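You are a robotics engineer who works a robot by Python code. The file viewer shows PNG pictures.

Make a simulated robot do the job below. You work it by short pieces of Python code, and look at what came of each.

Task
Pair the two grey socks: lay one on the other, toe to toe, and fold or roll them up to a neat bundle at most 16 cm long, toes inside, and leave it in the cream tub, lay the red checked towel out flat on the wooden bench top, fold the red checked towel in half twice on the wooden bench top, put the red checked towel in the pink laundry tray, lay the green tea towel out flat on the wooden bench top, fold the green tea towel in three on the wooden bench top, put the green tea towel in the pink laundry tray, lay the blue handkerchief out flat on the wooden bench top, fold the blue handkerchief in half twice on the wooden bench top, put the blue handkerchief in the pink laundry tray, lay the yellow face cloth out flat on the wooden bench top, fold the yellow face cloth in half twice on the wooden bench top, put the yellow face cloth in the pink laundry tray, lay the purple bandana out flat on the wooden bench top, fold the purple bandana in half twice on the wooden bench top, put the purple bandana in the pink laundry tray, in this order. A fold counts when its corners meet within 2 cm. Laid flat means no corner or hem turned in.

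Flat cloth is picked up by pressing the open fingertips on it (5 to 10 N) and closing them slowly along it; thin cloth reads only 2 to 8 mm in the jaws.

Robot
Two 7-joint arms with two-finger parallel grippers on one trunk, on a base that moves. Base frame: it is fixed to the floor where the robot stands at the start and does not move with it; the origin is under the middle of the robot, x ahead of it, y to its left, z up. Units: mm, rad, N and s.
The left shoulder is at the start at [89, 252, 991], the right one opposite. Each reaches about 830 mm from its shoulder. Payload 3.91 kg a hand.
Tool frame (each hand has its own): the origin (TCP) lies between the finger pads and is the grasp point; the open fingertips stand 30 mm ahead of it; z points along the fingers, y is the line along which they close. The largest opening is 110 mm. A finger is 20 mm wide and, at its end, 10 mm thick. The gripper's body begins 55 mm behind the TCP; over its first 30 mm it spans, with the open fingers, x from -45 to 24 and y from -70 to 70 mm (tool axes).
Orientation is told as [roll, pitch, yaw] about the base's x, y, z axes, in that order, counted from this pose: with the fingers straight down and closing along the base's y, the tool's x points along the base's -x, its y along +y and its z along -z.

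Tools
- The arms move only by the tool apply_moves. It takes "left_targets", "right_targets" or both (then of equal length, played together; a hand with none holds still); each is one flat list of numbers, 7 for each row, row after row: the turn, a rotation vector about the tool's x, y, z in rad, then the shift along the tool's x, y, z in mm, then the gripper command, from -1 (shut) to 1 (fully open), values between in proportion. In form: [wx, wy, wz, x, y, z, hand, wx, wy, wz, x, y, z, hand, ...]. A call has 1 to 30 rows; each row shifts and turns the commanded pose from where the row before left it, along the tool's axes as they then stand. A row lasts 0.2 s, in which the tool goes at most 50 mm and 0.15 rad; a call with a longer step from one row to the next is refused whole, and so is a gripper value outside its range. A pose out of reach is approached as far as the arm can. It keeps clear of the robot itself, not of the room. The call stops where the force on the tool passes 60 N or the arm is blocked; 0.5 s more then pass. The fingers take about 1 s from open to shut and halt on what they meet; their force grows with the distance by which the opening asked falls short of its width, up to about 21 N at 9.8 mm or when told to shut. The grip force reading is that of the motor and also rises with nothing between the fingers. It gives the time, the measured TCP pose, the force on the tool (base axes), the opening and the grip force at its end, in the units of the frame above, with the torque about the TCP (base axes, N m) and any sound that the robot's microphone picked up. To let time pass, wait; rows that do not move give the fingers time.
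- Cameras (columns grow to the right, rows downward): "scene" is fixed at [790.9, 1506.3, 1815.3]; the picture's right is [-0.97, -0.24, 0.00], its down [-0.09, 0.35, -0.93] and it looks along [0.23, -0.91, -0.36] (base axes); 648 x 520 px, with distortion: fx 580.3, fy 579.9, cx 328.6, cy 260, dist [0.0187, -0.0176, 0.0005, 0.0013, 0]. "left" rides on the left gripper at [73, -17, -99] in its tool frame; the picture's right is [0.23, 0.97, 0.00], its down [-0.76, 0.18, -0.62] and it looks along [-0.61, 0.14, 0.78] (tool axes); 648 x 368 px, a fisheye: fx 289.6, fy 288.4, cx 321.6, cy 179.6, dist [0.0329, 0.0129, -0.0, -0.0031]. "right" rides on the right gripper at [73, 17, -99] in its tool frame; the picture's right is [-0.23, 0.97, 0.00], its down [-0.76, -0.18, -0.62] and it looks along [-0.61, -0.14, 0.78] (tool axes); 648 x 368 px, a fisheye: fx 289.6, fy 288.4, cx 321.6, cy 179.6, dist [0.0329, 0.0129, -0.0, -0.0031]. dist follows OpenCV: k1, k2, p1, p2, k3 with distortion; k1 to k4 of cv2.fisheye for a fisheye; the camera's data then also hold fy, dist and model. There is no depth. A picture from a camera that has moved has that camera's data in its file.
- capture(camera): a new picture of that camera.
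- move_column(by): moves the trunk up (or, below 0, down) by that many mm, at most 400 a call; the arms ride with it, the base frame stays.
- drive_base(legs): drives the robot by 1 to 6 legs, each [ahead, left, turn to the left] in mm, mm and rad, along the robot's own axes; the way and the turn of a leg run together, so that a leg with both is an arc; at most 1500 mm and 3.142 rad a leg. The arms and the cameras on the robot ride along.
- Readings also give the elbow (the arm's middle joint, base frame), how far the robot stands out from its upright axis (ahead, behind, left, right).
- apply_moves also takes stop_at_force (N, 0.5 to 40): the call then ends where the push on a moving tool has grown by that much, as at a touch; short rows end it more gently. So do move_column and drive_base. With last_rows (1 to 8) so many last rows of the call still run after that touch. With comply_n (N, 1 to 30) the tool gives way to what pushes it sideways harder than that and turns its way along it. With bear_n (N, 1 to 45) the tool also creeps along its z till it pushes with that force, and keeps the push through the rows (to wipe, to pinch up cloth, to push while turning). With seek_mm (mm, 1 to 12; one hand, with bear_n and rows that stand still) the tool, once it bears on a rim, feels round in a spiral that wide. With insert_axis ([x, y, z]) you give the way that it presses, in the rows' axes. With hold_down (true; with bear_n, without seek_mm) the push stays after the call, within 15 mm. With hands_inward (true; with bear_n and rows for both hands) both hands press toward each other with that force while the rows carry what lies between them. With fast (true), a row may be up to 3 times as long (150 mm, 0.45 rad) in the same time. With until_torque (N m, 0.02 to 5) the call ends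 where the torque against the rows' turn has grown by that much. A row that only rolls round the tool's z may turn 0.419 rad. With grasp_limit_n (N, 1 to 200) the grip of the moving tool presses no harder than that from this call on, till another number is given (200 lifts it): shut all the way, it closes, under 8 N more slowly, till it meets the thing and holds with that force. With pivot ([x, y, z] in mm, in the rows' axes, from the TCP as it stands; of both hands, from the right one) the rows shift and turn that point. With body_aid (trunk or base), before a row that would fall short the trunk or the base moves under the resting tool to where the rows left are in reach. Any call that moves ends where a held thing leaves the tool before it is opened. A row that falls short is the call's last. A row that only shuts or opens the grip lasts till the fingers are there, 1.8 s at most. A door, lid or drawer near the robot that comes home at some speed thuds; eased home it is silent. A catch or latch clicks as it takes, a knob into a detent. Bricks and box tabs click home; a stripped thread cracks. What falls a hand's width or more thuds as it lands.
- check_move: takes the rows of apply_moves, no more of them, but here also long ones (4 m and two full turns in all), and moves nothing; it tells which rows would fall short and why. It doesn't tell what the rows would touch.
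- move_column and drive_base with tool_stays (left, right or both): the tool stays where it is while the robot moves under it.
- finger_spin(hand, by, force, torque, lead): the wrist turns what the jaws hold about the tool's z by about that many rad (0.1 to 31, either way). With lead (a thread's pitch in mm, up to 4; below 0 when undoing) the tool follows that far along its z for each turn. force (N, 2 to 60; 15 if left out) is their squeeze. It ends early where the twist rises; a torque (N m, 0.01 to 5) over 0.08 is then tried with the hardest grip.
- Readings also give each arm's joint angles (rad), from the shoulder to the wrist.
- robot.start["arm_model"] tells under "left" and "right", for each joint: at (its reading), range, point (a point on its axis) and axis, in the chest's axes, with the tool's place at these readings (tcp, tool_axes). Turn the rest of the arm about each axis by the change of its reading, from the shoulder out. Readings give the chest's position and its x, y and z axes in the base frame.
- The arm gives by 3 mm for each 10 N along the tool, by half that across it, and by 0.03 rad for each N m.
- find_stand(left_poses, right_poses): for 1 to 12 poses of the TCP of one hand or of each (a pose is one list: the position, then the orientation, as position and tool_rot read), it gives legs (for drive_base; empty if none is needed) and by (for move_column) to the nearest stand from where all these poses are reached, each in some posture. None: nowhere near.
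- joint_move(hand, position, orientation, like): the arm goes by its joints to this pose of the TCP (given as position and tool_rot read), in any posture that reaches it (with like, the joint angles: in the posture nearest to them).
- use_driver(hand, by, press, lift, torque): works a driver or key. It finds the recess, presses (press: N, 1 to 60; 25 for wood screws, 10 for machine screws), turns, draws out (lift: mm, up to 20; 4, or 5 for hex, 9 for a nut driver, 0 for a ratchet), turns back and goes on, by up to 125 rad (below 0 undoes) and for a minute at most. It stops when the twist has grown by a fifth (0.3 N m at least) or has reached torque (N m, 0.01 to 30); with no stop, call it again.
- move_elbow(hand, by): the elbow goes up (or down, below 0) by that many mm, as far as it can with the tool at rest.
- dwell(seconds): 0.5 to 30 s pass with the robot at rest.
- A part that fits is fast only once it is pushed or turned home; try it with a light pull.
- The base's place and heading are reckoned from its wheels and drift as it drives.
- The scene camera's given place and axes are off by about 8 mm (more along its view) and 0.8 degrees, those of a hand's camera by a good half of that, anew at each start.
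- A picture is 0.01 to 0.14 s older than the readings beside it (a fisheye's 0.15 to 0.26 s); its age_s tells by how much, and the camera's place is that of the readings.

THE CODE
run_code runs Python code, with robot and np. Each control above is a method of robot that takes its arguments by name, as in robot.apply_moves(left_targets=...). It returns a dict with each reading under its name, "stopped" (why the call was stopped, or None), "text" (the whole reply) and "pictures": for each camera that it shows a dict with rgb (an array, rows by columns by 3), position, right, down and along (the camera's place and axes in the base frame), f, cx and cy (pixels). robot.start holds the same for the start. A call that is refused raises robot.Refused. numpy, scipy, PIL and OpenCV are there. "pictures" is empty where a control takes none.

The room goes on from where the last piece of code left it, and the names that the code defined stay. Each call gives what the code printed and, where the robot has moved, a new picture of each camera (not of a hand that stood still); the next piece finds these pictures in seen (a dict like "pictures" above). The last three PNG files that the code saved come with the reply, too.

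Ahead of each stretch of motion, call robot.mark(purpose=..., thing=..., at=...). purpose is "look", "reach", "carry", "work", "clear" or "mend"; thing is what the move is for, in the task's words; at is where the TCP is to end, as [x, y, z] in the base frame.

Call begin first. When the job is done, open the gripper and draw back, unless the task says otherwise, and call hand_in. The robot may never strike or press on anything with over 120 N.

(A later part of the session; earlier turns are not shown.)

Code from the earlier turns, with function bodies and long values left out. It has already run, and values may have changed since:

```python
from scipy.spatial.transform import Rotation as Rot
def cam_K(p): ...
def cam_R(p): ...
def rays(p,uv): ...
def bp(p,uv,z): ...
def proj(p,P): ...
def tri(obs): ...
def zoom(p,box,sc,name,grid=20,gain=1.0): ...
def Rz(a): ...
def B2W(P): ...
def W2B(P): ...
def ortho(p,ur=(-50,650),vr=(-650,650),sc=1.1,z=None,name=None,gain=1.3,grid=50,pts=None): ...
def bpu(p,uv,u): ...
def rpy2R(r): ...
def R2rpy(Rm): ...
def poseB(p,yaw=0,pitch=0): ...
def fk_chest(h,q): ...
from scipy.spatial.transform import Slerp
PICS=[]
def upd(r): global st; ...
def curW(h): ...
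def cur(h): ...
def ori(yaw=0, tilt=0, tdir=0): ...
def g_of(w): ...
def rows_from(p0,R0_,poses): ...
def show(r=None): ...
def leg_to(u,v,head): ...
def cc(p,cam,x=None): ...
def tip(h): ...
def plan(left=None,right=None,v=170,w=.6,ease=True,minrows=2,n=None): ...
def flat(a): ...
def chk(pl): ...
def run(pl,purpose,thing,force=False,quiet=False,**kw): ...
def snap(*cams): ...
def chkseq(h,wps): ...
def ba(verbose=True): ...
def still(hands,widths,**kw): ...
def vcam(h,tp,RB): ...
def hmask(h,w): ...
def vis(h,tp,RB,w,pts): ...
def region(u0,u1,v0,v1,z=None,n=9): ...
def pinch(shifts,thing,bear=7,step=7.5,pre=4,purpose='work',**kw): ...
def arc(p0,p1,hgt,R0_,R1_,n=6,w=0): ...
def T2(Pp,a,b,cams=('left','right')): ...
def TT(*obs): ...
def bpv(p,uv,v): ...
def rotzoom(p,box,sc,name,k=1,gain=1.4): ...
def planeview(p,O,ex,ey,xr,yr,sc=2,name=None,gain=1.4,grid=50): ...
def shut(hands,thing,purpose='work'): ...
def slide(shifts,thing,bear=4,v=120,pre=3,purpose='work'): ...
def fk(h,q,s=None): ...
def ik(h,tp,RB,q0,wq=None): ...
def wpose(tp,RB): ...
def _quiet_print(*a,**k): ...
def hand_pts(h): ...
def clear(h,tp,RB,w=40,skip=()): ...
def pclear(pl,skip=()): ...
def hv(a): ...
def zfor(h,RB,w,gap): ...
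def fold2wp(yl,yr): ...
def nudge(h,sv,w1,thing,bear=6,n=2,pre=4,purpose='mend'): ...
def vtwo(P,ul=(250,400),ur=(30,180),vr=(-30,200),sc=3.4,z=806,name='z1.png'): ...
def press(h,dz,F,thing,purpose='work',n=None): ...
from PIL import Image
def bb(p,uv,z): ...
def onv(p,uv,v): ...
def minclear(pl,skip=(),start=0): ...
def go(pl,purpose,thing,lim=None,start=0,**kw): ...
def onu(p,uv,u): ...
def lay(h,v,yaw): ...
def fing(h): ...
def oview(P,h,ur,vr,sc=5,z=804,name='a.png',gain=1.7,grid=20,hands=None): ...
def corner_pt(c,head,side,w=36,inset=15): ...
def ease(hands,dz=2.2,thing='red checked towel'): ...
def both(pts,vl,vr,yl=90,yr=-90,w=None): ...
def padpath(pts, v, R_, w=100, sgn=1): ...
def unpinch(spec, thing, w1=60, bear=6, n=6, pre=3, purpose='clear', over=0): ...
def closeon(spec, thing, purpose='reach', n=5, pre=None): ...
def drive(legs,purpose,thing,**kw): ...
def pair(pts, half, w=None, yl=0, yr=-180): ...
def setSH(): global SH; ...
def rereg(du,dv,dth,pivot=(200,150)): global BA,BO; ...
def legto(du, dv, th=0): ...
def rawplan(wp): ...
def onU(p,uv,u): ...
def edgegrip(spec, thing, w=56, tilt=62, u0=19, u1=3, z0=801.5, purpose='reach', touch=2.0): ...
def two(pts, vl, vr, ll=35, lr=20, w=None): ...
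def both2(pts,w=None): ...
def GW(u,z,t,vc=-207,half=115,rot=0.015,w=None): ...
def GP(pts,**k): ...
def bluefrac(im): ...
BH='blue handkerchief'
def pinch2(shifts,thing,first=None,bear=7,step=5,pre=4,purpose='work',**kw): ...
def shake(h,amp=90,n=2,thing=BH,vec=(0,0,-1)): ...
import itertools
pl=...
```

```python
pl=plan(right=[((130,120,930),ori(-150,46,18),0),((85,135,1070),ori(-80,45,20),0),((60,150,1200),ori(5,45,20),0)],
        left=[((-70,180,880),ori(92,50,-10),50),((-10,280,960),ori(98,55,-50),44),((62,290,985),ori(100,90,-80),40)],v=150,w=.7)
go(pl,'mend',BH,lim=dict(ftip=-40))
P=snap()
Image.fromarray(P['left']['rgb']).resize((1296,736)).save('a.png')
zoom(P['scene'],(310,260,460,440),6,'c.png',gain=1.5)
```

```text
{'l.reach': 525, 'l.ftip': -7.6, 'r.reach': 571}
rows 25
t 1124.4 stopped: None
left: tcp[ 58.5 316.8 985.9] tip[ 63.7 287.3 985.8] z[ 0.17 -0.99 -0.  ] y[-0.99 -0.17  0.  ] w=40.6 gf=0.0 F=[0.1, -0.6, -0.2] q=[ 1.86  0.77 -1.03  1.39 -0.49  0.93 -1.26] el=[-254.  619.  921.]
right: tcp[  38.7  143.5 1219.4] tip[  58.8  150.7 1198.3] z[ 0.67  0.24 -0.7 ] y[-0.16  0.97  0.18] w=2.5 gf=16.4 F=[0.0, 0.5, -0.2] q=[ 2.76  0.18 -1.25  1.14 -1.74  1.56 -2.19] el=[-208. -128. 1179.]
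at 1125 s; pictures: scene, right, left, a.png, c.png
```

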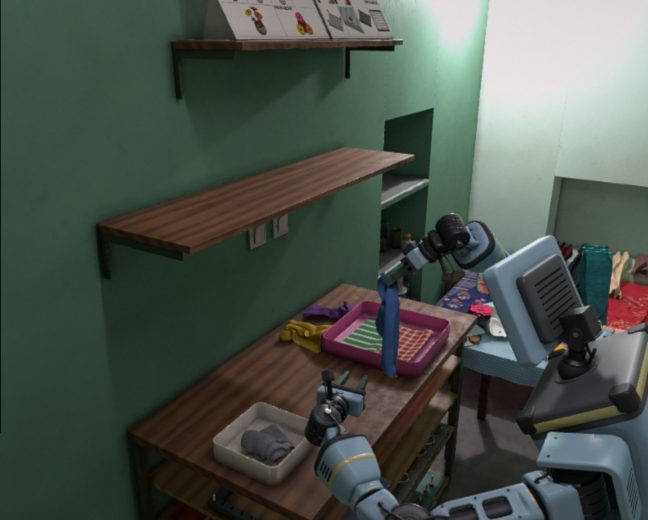

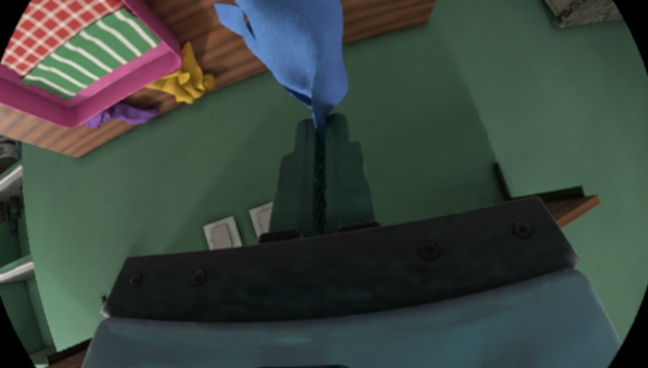

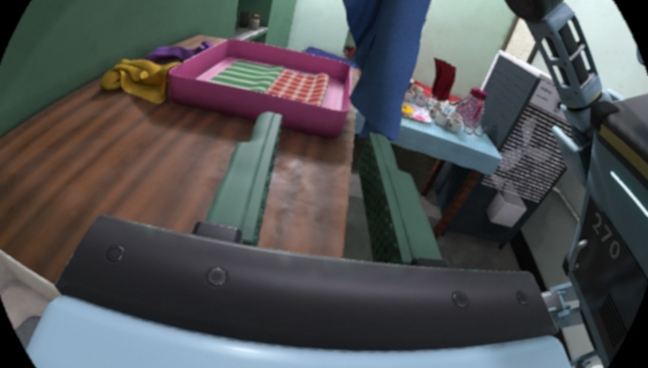

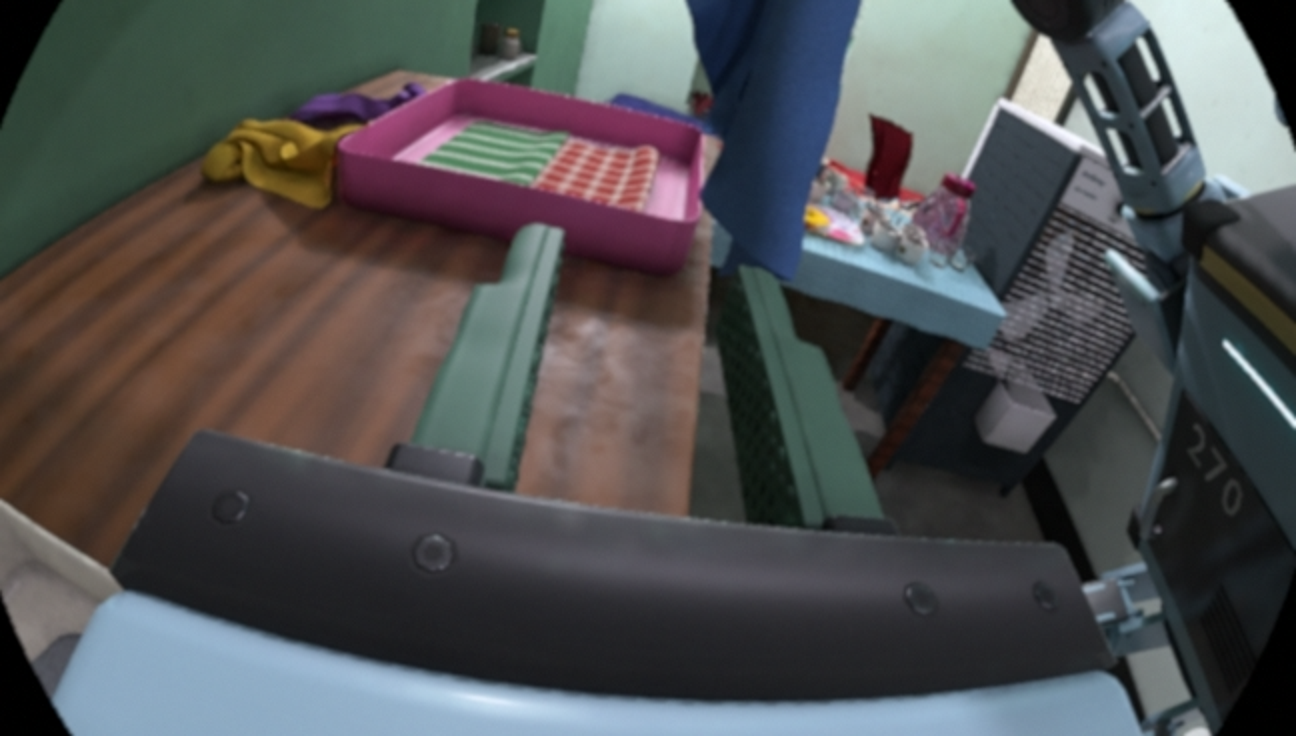

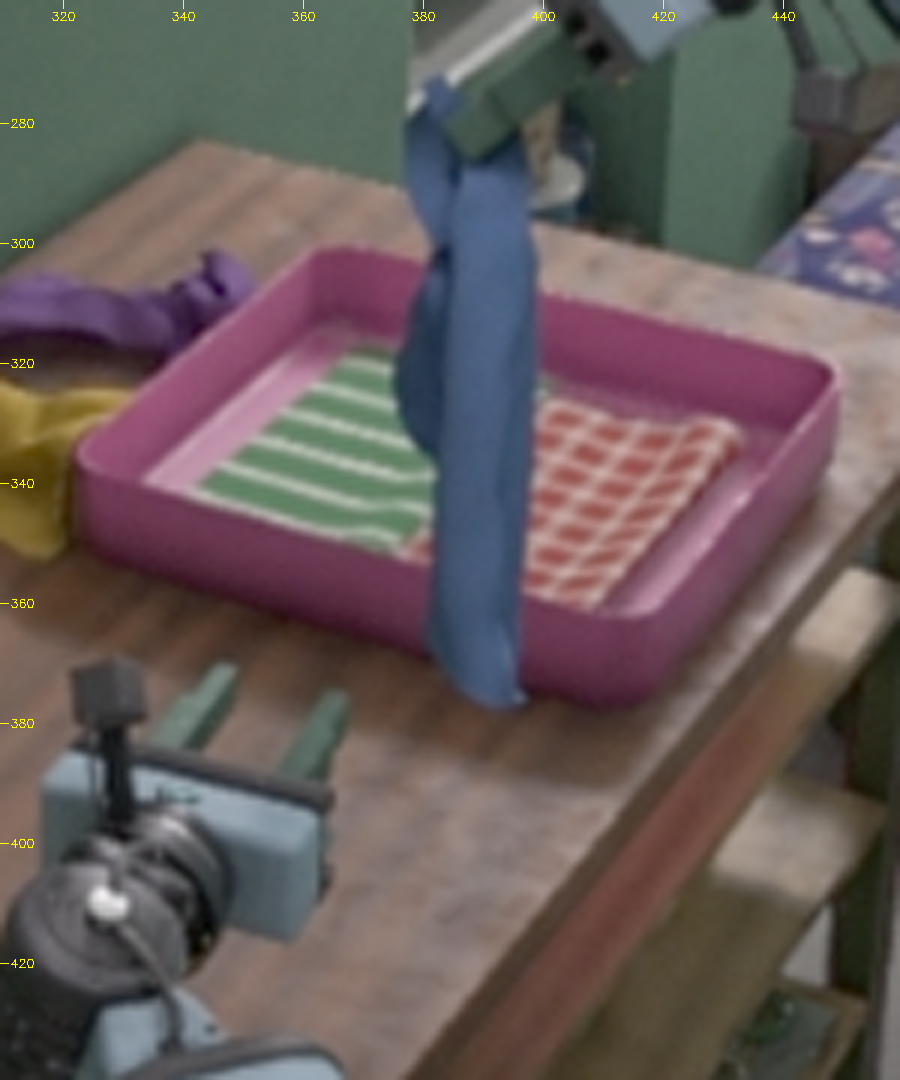

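```python
s_=cc(P['scene'],'scene');print(onv(s_,(397,376),140),onv(s_,(388,283),150))
pl=plan(right=[((78,150,1255),ori(5,52,20),0)],
        left=[((45,262,945),ori(100,90,-80),44)],v=130,w=.7);print(chk(pl))
go(pl,'reach',BH)
P=snap()
Image.fromarray(P['left']['rgb']).resize((1296,736)).save('a.png')
zoom(P['scene'],(310,240,460,420),6,'c.png',gain=1.5)
```

```text
[ 14. 140. 942.] [  48.  150. 1215.]
every row is in reach
{'l.reach': 523, 'l.tub': 44, 'r.reach': 593}
rows 4
t 1126.1 stopped: None
left: tcp[ 40.8 291.7 946.6] tip[ 46.1 262.2 946.7] z[ 0.18 -0.98  0.  ] y[-0.98 -0.18 -0.  ] w=43.8 gf=0.2 F=[0.0, 0.6, -0.1] q=[ 1.75  0.77 -1.02  1.5  -0.51  0.83 -1.32] el=[-262.  621.  897.]
right: tcp[  55.8  141.1 1276.4] tip[  78.   149.2 1257.9] z[ 0.74  0.27 -0.62] y[-0.18  0.96  0.2 ] w=2.5 gf=16.4 F=[0.8, -0.3, -0.6] q=[ 2.83  0.12 -1.23  0.95 -1.77  1.48 -2.31] el=[-218. -108. 1198.]
at 1126 s; pictures: scene, right, left, a.png, c.png
```

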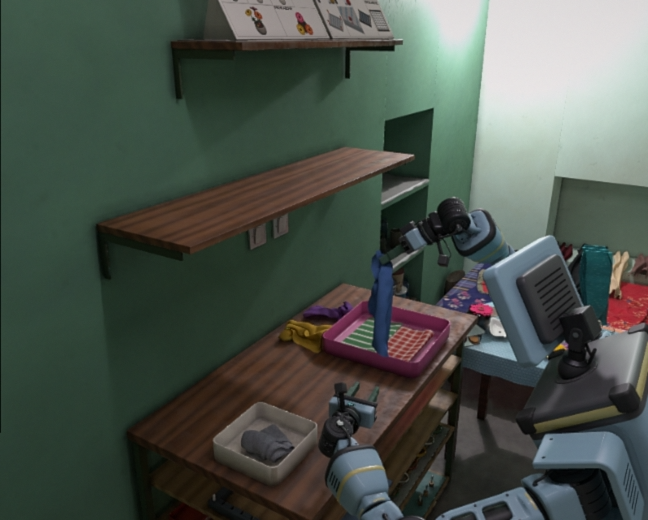

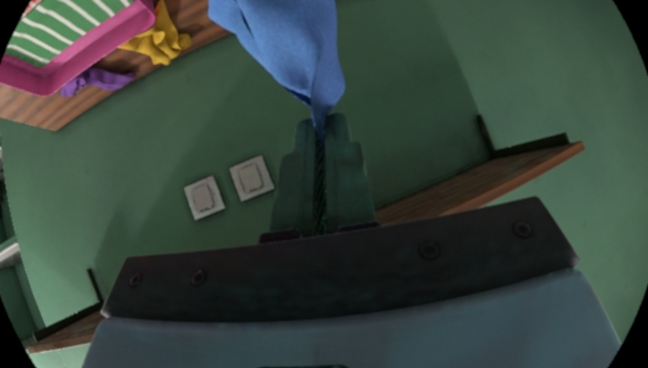

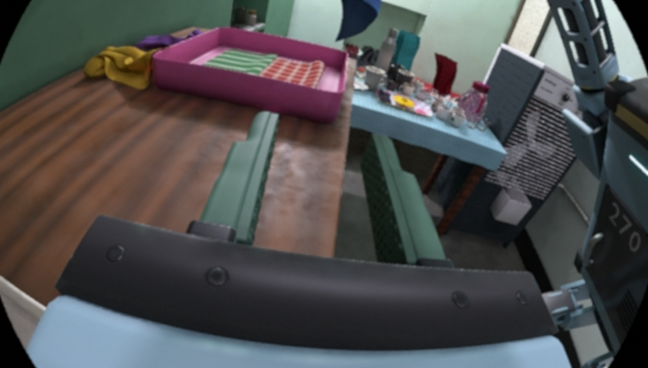

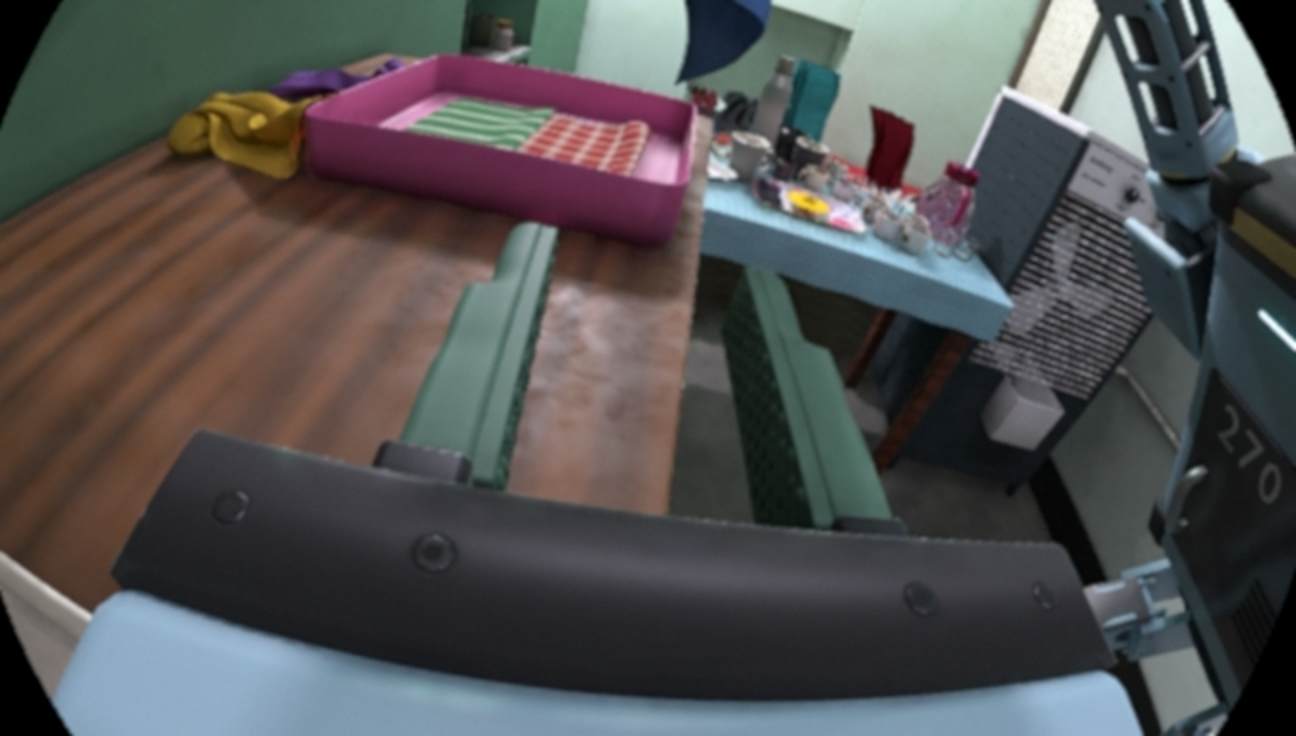

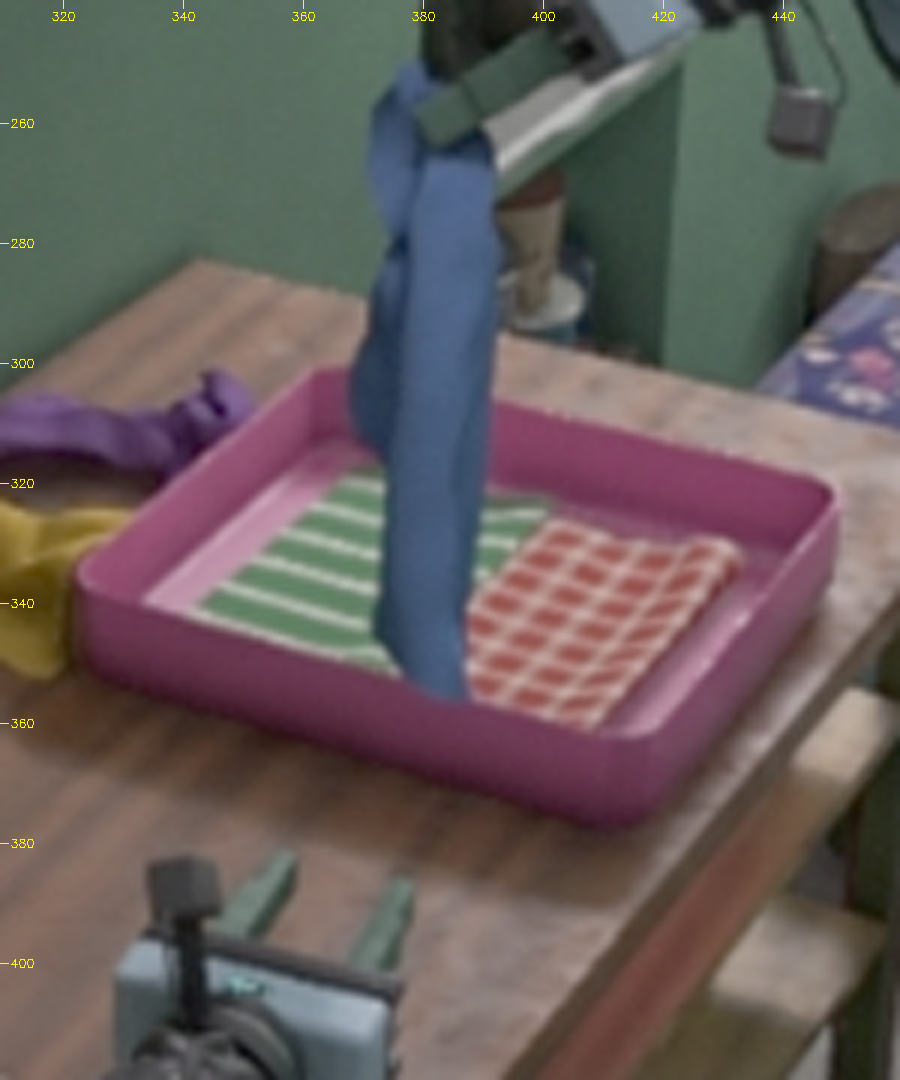

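```python
P0=PICS[-2][0]
print(TT((P['left'],'left',(339,41)),(P['scene'],'scene',(389,356))))
l_=cc(P['left'],'left')
for v in(100,120,140,160,180):print(onv(l_,(339,41),v),onv(l_,(380,14),v))
zoom(P['left'],(310,0,410,60),10,'a.png',gain=2.2,grid=10)
zoom(P0['left'],(330,0,440,160),6,'b.png',gain=2.0,grid=10)
```

```text
(array([ 60.,  92., 967.]), [0.7, 0.7])
[ 60. 100. 969.] [  30.  100. 1005.]
[ 59. 120. 973.] [  31.  120. 1006.]
[ 57. 140. 976.] [  31.  140. 1007.]
[ 56. 160. 980.] [  32.  160. 1008.]
[ 54. 180. 983.] [  33.  180. 1009.]
at 1126 s; pictures: a.png, b.png
```

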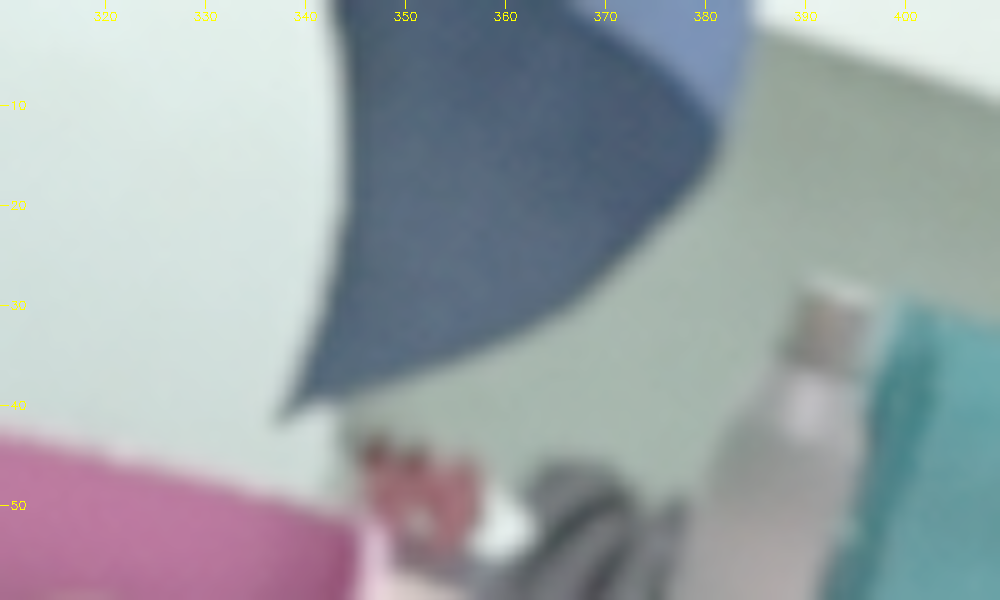

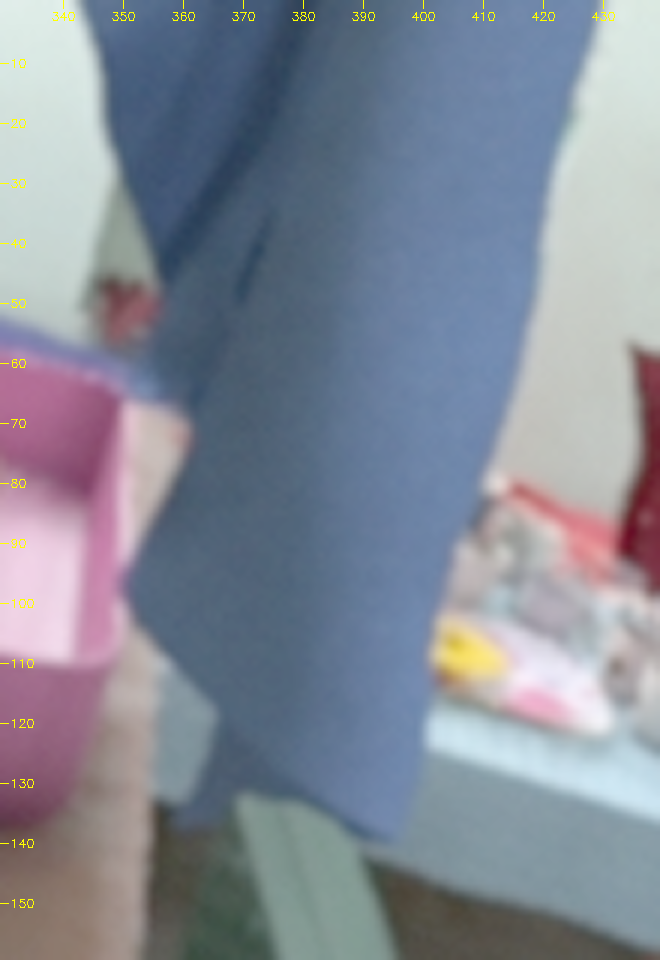

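```python
p0=dict(cc(P0['left'],'left'));p0['position']=np.array(p0['position'])+(B2W(np.array([19.2,-1.5,59.6]))-B2W(np.zeros(3)))
X,e=tri([(p0,(359,137)),(cc(P['left'],'left'),(338,41))]);print(W2B(X).round(),e)
R_=ori(105,90,-75)
pl=plan(left=[((38,165,984),R_,50)],v=130,w=.7);print(chk(pl))
go(pl,'reach',BH)
P=snap()
Image.fromarray(P['left']['rgb']).resize((1296,736)).save('a.png')
zoom(P['scene'],(330,300,430,400),9,'c.png',gain=1.5,grid=10)
```

```text
[ 55. 140. 978.] [np.float64(3.8), np.float64(3.8)]
every row is in reach
{'l.reach': 503, 'l.tub': 47}
rows 6
t 1128.2 stopped: None
left: tcp[ 28.5 194.3 983. ] tip[ 36.1 165.3 983. ] z[ 0.25 -0.97 -0.  ] y[-0.97 -0.25 -0.  ] w=49.4 gf=0.0 F=[-0.2, 0.7, 1.0] q=[ 1.91  0.68 -1.19  1.66 -0.64  0.47 -1.1 ] el=[-231.  594.  925.]
right: tcp[  55.9  141.  1276.1] tip[  78.1  149.2 1257.6] z[ 0.74  0.27 -0.62] y[-0.18  0.96  0.2 ] w=2.5 gf=16.8 F=[-0.3, 0.6, 0.3] q=[ 2.82  0.12 -1.23  0.96 -1.77  1.48 -2.31] el=[-219. -109. 1198.]
at 1128 s; pictures: scene, left, a.png, c.png
```

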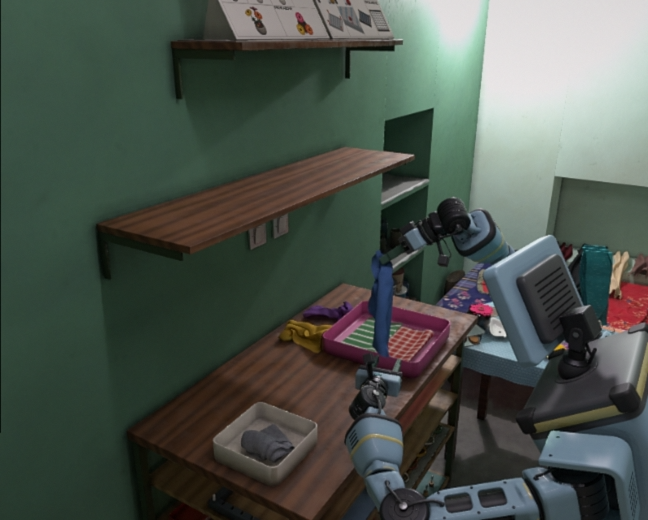

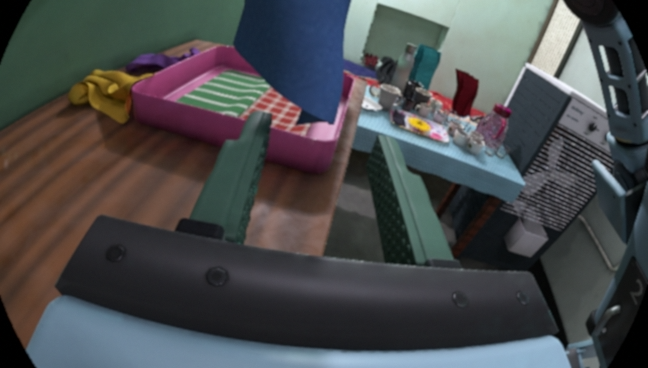

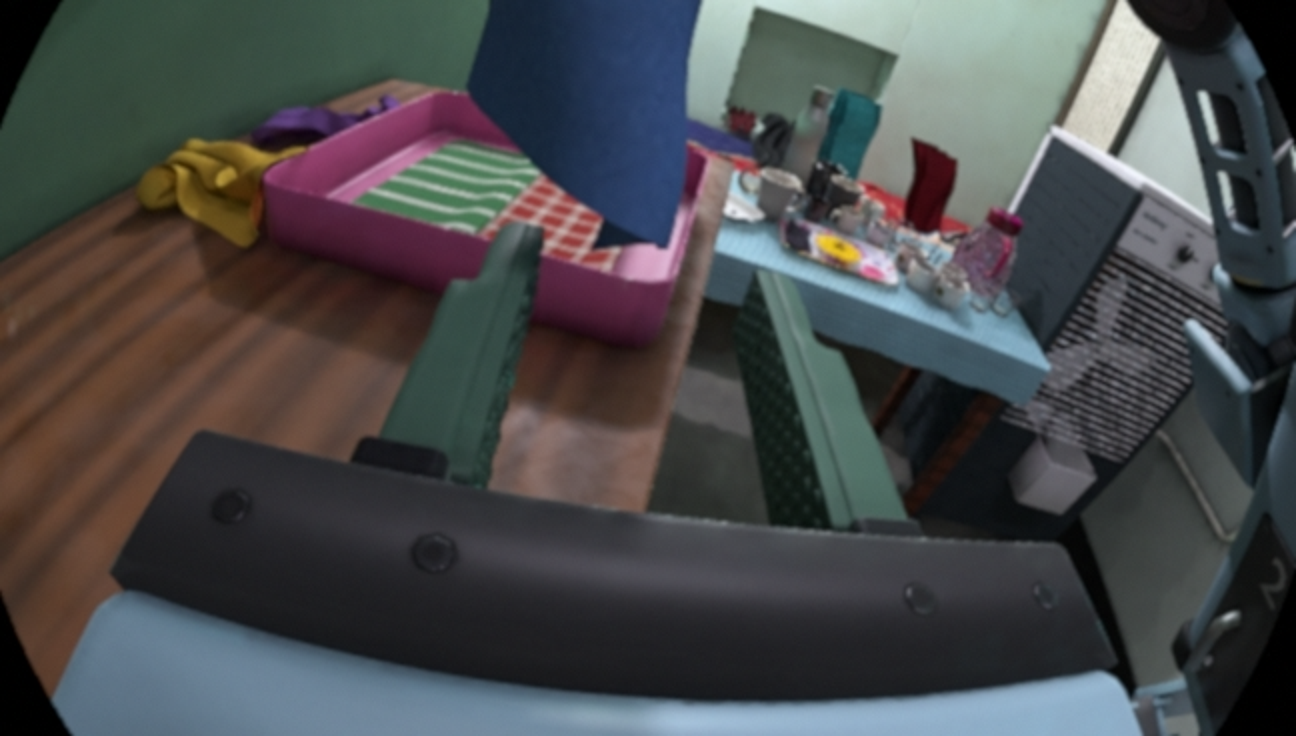

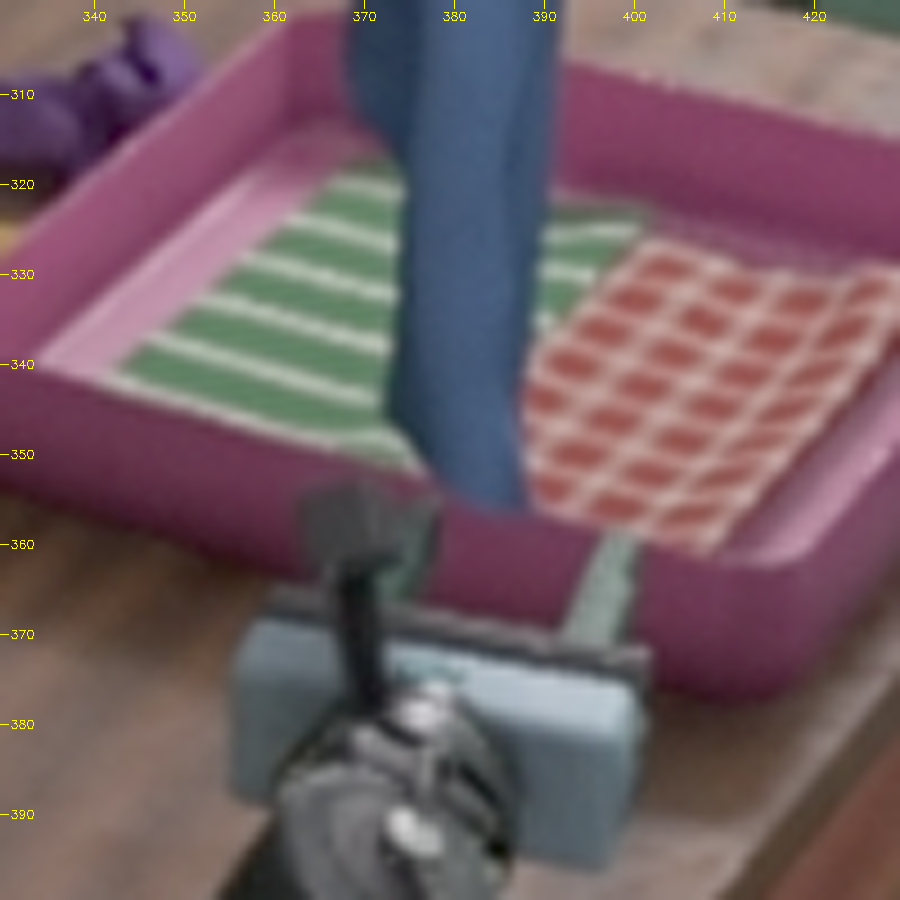

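```python
P1=PICS[-2][0]
print(TT((P1['left'],'left',(338,41)),(P['left'],'left',(296,124))))
print('fold low',TT((P1['left'],'left',(381,14)),(P['left'],'left',(333,123))))
X,e=tri([(p0,(359,137)),(cc(P1['left'],'left'),(338,41)),(cc(P['left'],'left'),(296,124))]);print(W2B(X).round(),e)
```

```text
(array([ 57., 143., 976.]), [0.4, 0.4])
fold low (array([  32.,  195., 1010.]), [0.6, 0.6])
[ 55. 147. 980.] [np.float64(4.7), np.float64(3.3), np.float64(1.5)]
at 1128 s; pictures: none, as the robot has not moved
```

```python
R_=ori(110,90,-70)
pl=plan(left=[((47,155,984),R_,48),((56,131,986),R_,40)],v=90,w=.6);print(chk(pl))
go(pl,'reach',BH)
closeon({'left':(0,0,0)},BH,n=3)
P=snap()
Image.fromarray(P['left']['rgb']).resize((1296,736)).save('a.png')
zoom(P['scene'],(330,300,430,400),9,'c.png',gain=1.5,grid=10)
```

```text
every row is in reach
{'l.reach': 475}
rows 4
t 1129.5 stopped: None
left: tcp[ 43.9 159.4 985.4] tip[ 54.2 131.2 985.4] z[ 0.34 -0.94 -0.  ] y[-0.94 -0.34 -0.  ] w=39.7 gf=0.0 F=[-1.0, 0.5, 0.0] q=[ 2.    0.61 -1.31  1.64 -0.72  0.28 -0.99] el=[-214.  573.  944.]
right: tcp[  55.7  141.2 1276.2] tip[  77.9  149.3 1257.7] z[ 0.74  0.27 -0.62] y[-0.18  0.96  0.2 ] w=2.5 gf=16.6 F=[-0.3, -0.6, 0.2] q=[ 2.82  0.12 -1.23  0.96 -1.77  1.48 -2.31] el=[-219. -109. 1198.]
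t 1131.4 stopped: None
left: tcp[ 44.1 159.4 985.4] tip[ 54.5 131.3 985.3] z[ 0.35 -0.94 -0.  ] y[-0.94 -0.35 -0.  ] w=1.9 gf=21.2 F=[-0.4, -0.9, 0.5] q=[ 2.    0.61 -1.31  1.64 -0.72  0.28 -0.99] el=[-214.  573.  944.]
right: tcp[  55.8  141.  1276.2] tip[  78.   149.1 1257.7] z[ 0.74  0.27 -0.62] y[-0.18  0.96  0.2 ] w=2.5 gf=16.6 F=[0.2, -0.6, -0.6] q=[ 2.82  0.12 -1.23  0.96 -1.77  1.48 -2.31] el=[-219. -109. 1198.]
at 1131 s; pictures: scene, left, a.png, c.png
```

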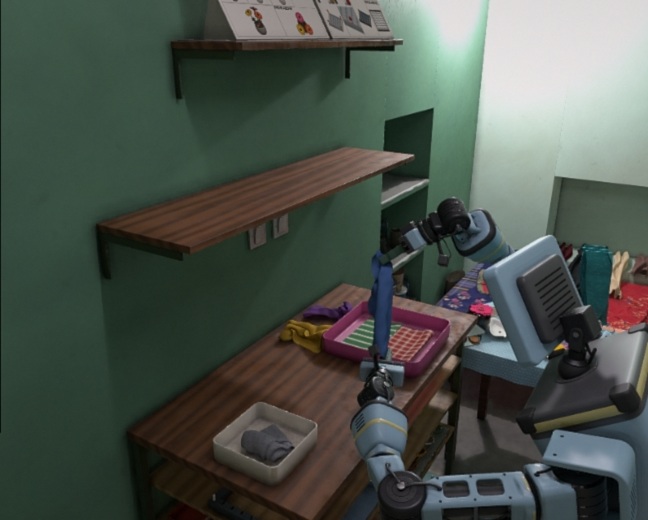

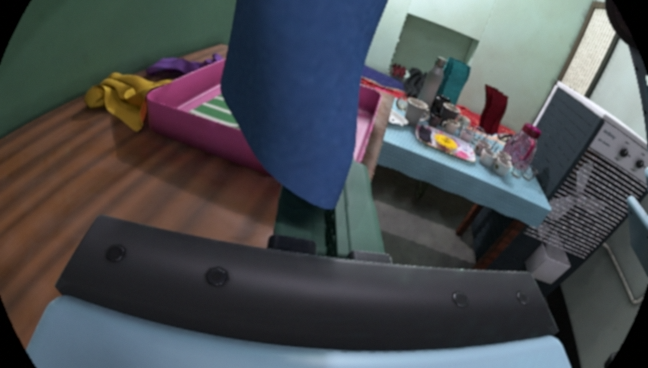

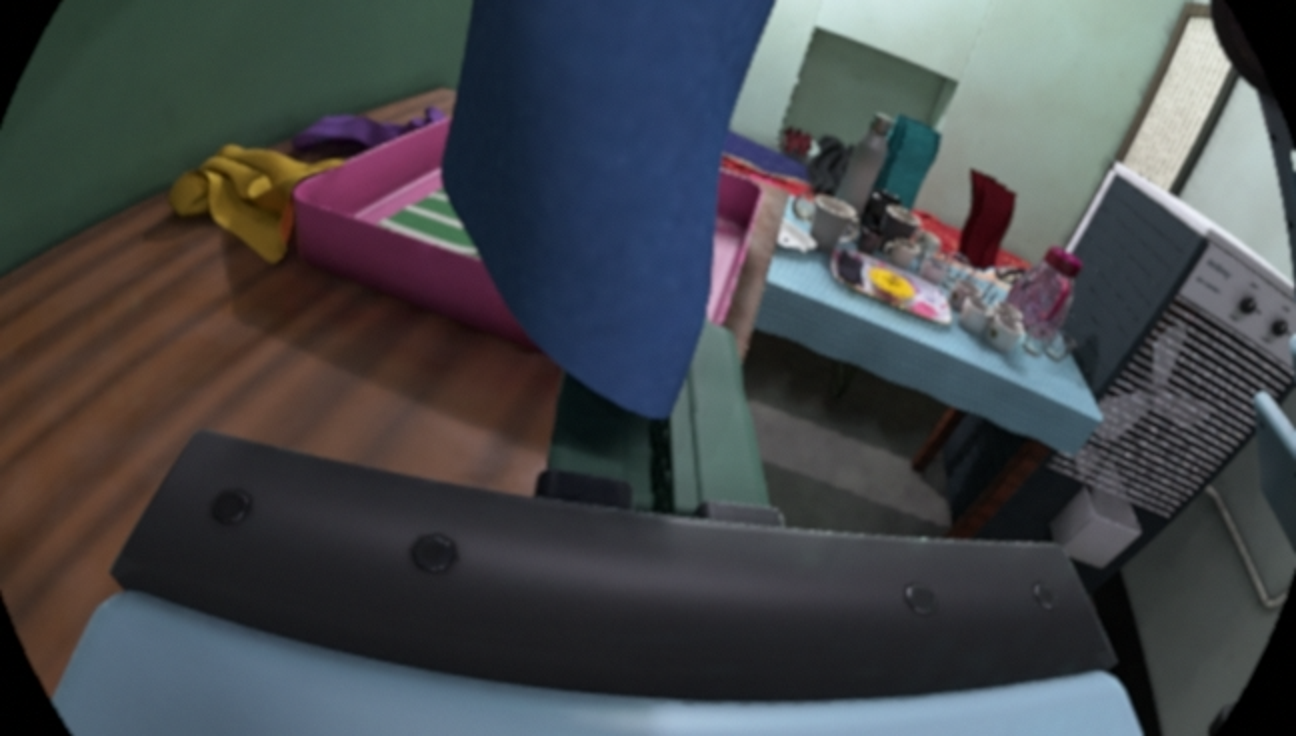

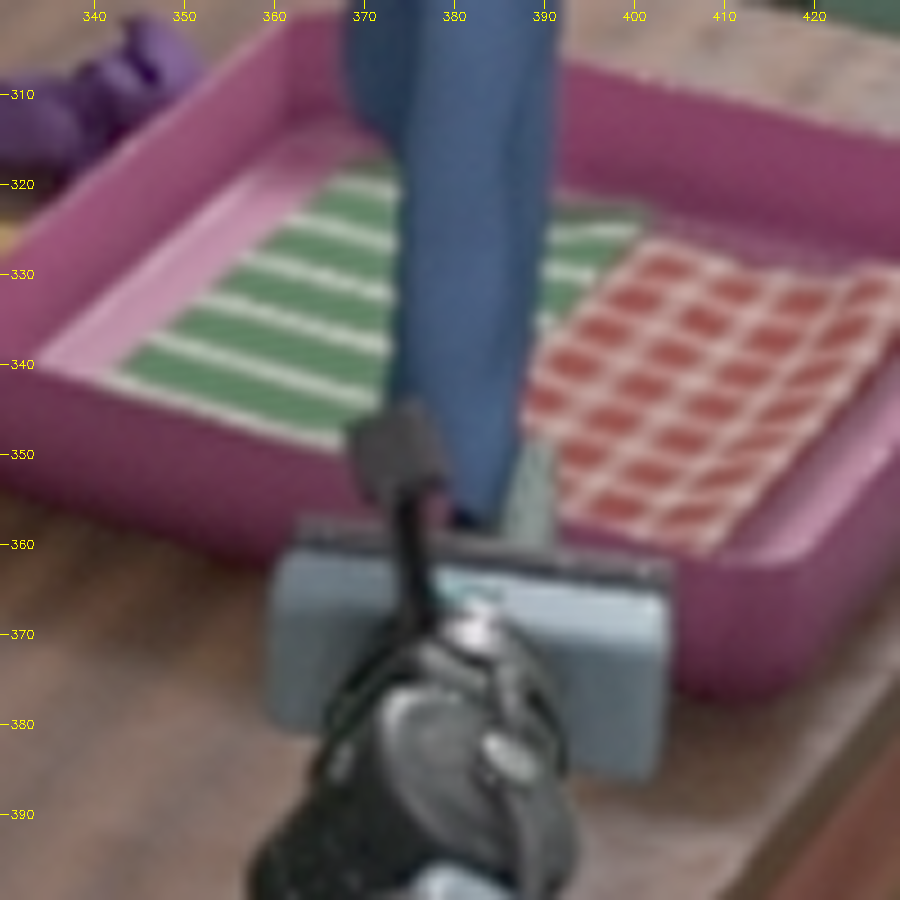

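```python
def arc2(pl0,pr0,pl1,pr1,Rl1,Rr1,K=4,shrink=0.):
    Rl0,Rr0=cur('left')[1],cur('right')[1];c0,c1=(pl0+pr0)/2,(pl1+pr1)/2;d0,d1=pl0-pr0,pl1-pr1
    L0,L1=np.linalg.norm(d0),np.linalg.norm(d1);ax=np.cross(d0,d1);an=np.arctan2(np.linalg.norm(ax),d0@d1);ax/=np.linalg.norm(ax)+1e-9
    sl=Slerp([0,1],Rot.from_matrix([Rl0,Rl1]));sr=Slerp([0,1],Rot.from_matrix([Rr0,Rr1]));L=[];R=[]
    for i in range(1,K+1):
        s=i/K;d=Rot.from_rotvec(ax*an*s).apply(d0/L0)*(L0+(L1-L0)*s-shrink*np.sin(np.pi*s));c=c0+(c1-c0)*s
        L.append((c+d/2,sl(s).as_matrix(),None));R.append((c-d/2,sr(s).as_matrix(),None))
    return dict(left=L,right=R)
wp=arc2(tip('left'),tip('right'),np.array([-15,290,1040.]),np.array([-15,22,1040.]),ori(90,22,0),ori(-70,38,50),shrink=12)
pl=plan(**wp,v=150,w=.6);print(chk(pl))
go(pl,'work',BH)
P=snap()
Image.fromarray(P['right']['rgb']).resize((1296,736)).save('a.png')
Image.fromarray(P['left']['rgb']).resize((1296,736)).save('b.png')
zoom(P['scene'],(320,290,470,470),6,'c.png',gain=1.5)
```

```text
every row is in reach
{'l.reach': 478, 'r.reach': 593}
rows 15
t 1134.8 stopped: None
left: tcp[ -23.4  289.7 1068.1] tip[ -12.2  289.4 1040.3] z[ 0.37 -0.01 -0.93] y[-0.93 -0.   -0.37] w=1.9 gf=20.6 F=[0.1, -0.2, -0.5] q=[ 2.77  0.52 -1.58  1.61 -1.4   1.63 -0.5 ] el=[-242.  545. 1155.]
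right: tcp[ -29.     8.9 1062.4] tip[ -17.3   23.  1038.7] z[ 0.39  0.47 -0.79] y[0.82 0.2  0.53] w=2.5 gf=16.6 F=[0.5, 0.0, -0.7] q=[ 2.36  0.77 -1.09  1.82 -1.46  1.48 -0.78] el=[-228. -309. 1047.]
at 1135 s; pictures: scene, right, left, a.png, b.png, c.png
```

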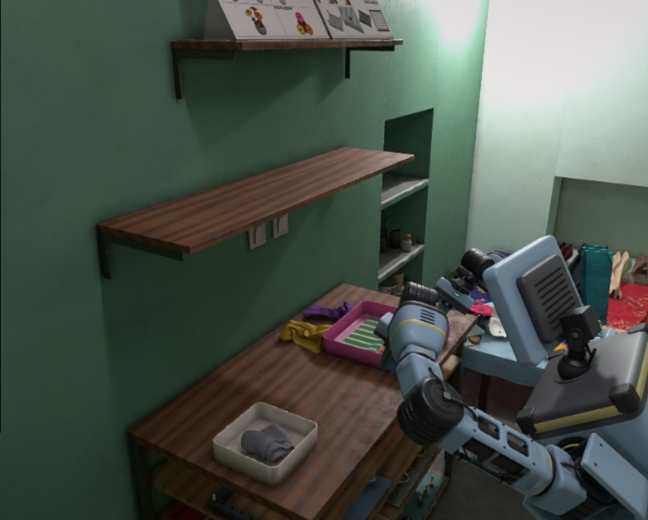

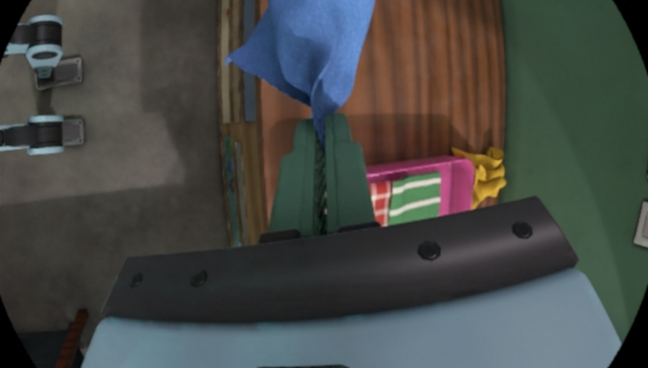

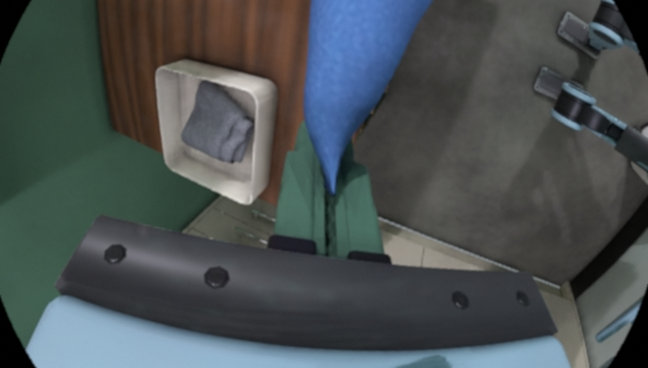

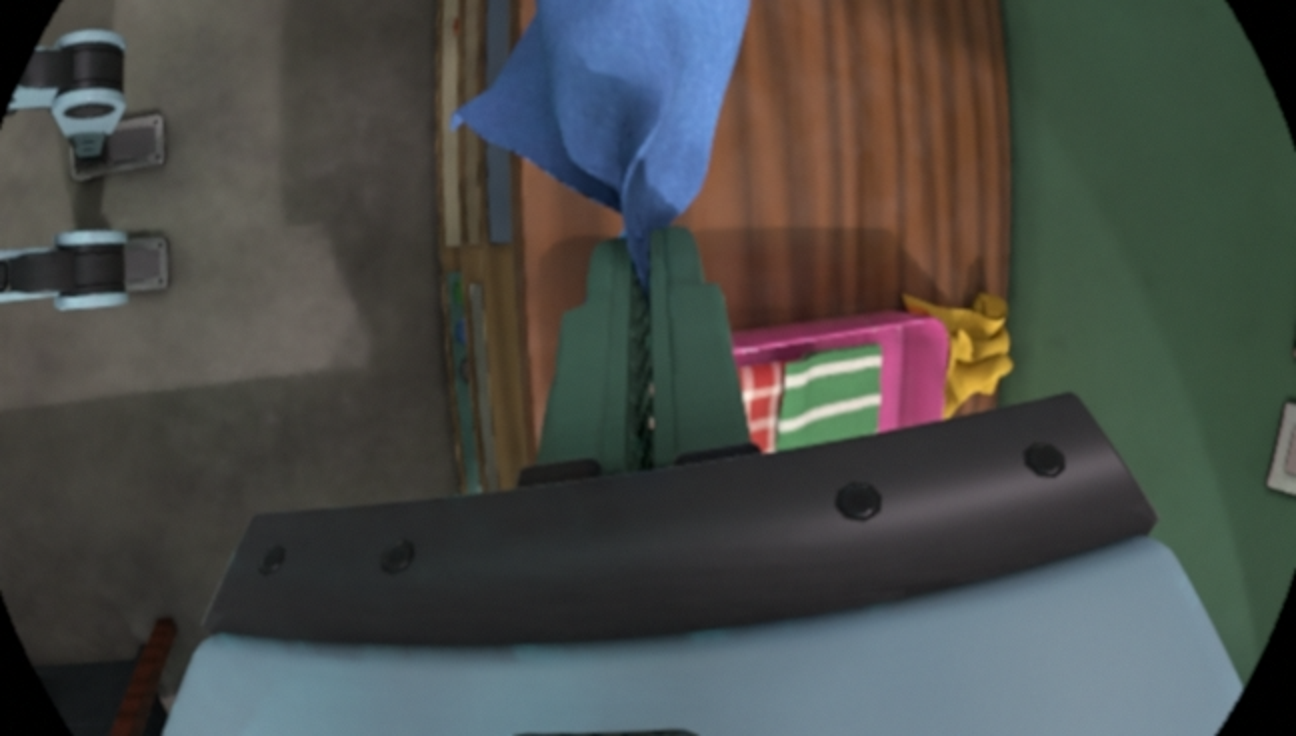

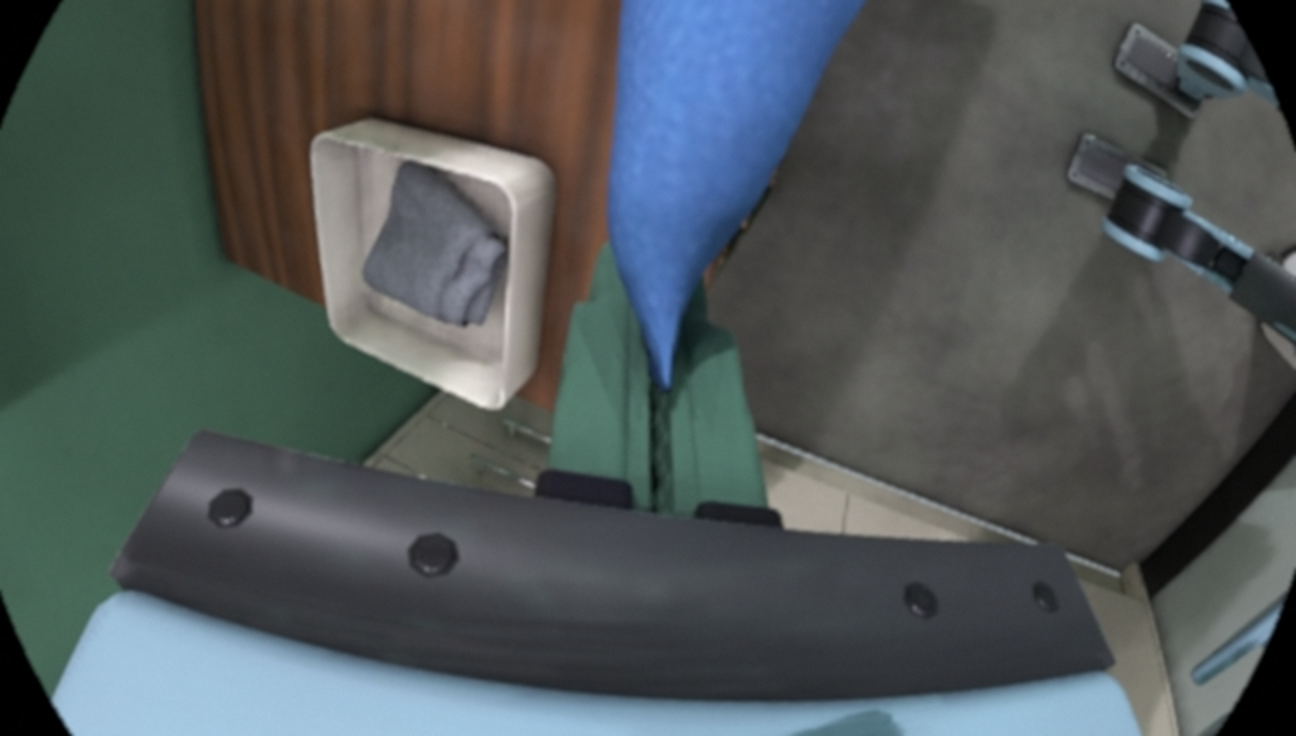

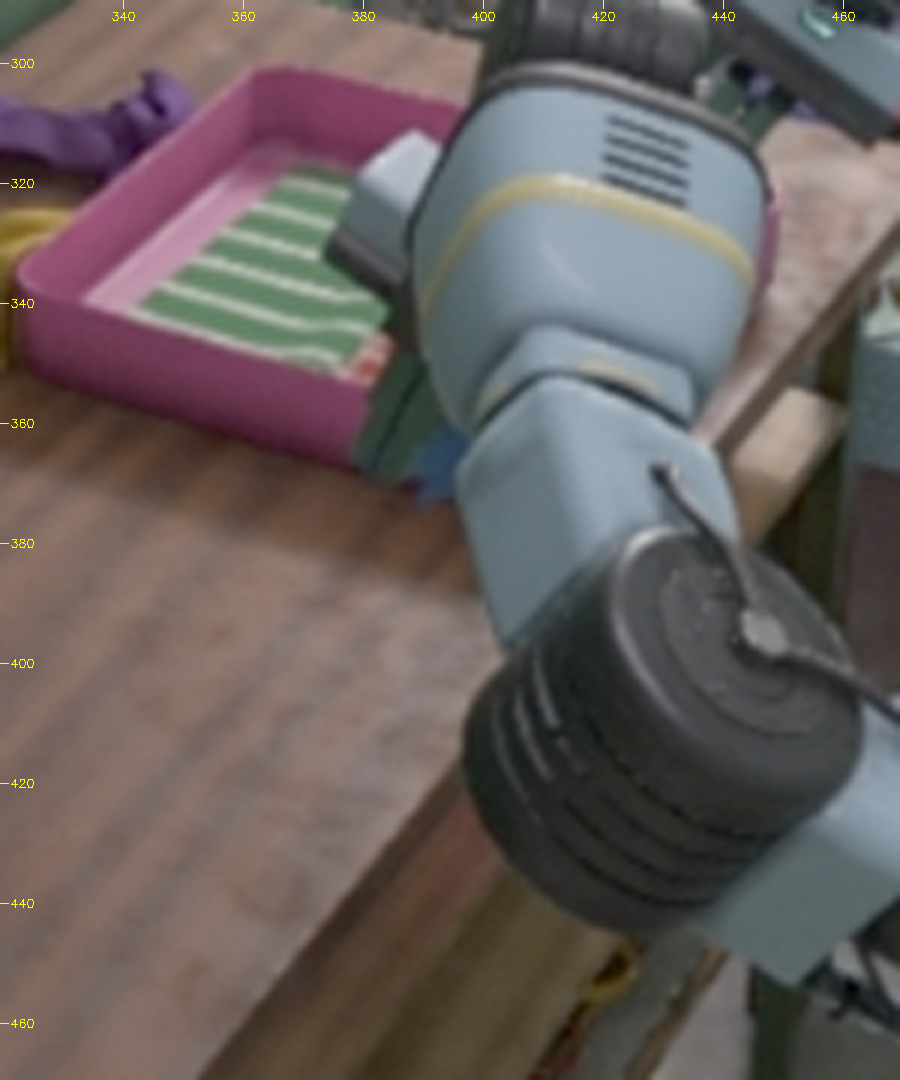

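```python
pl=plan(**both2([(-28,960,28,293,25),(-22,885,34,295,27),(40,845,40,295,27),(100,828,42,295,27),(142,820,42,295,27)]),v=140,w=.6);print(chk(pl))
go(pl,'work',BH)
P=snap()
Image.fromarray(P['right']['rgb']).resize((1296,736)).save('a.png')
Image.fromarray(P['left']['rgb']).resize((1296,736)).save('b.png')
zoom(P['scene'],(300,320,450,490),6,'c.png',gain=1.5)
```

```text
every row is in reach
{'l.reach': 496, 'l.bench': 35, 'l.ftip': 12.3, 'l.tub': 42, 'r.bench': 35, 'r.trayN': 28, 'r.reach': 493, 'r.ftip': 12.3, 'r.trayL': 18}
rows 16
t 1138.6 stopped: None
left: tcp[121.5 297.  841.4] tip[141.4 297.  819. ] z[ 0.67  0.   -0.75] y[-0.75  0.01 -0.67] w=1.9 gf=20.6 F=[1.3, 0.0, -0.3] q=[ 2.31  0.49 -1.77  1.53 -2.15  1.1  -0.36] el=[-193.  539. 1022.]
right: tcp[123.1  26.2 840.3] tip[143.2  26.1 818. ] z[ 0.67 -0.   -0.74] y[ 0.74 -0.01  0.67] w=2.7 gf=16.5 F=[0.1, -0.2, -0.3] q=[ 2.16  0.5  -1.55  1.56 -2.28  1.25 -0.37] el=[-174. -229.  983.]
at 1139 s; pictures: scene, right, left, a.png, b.png, c.png
```

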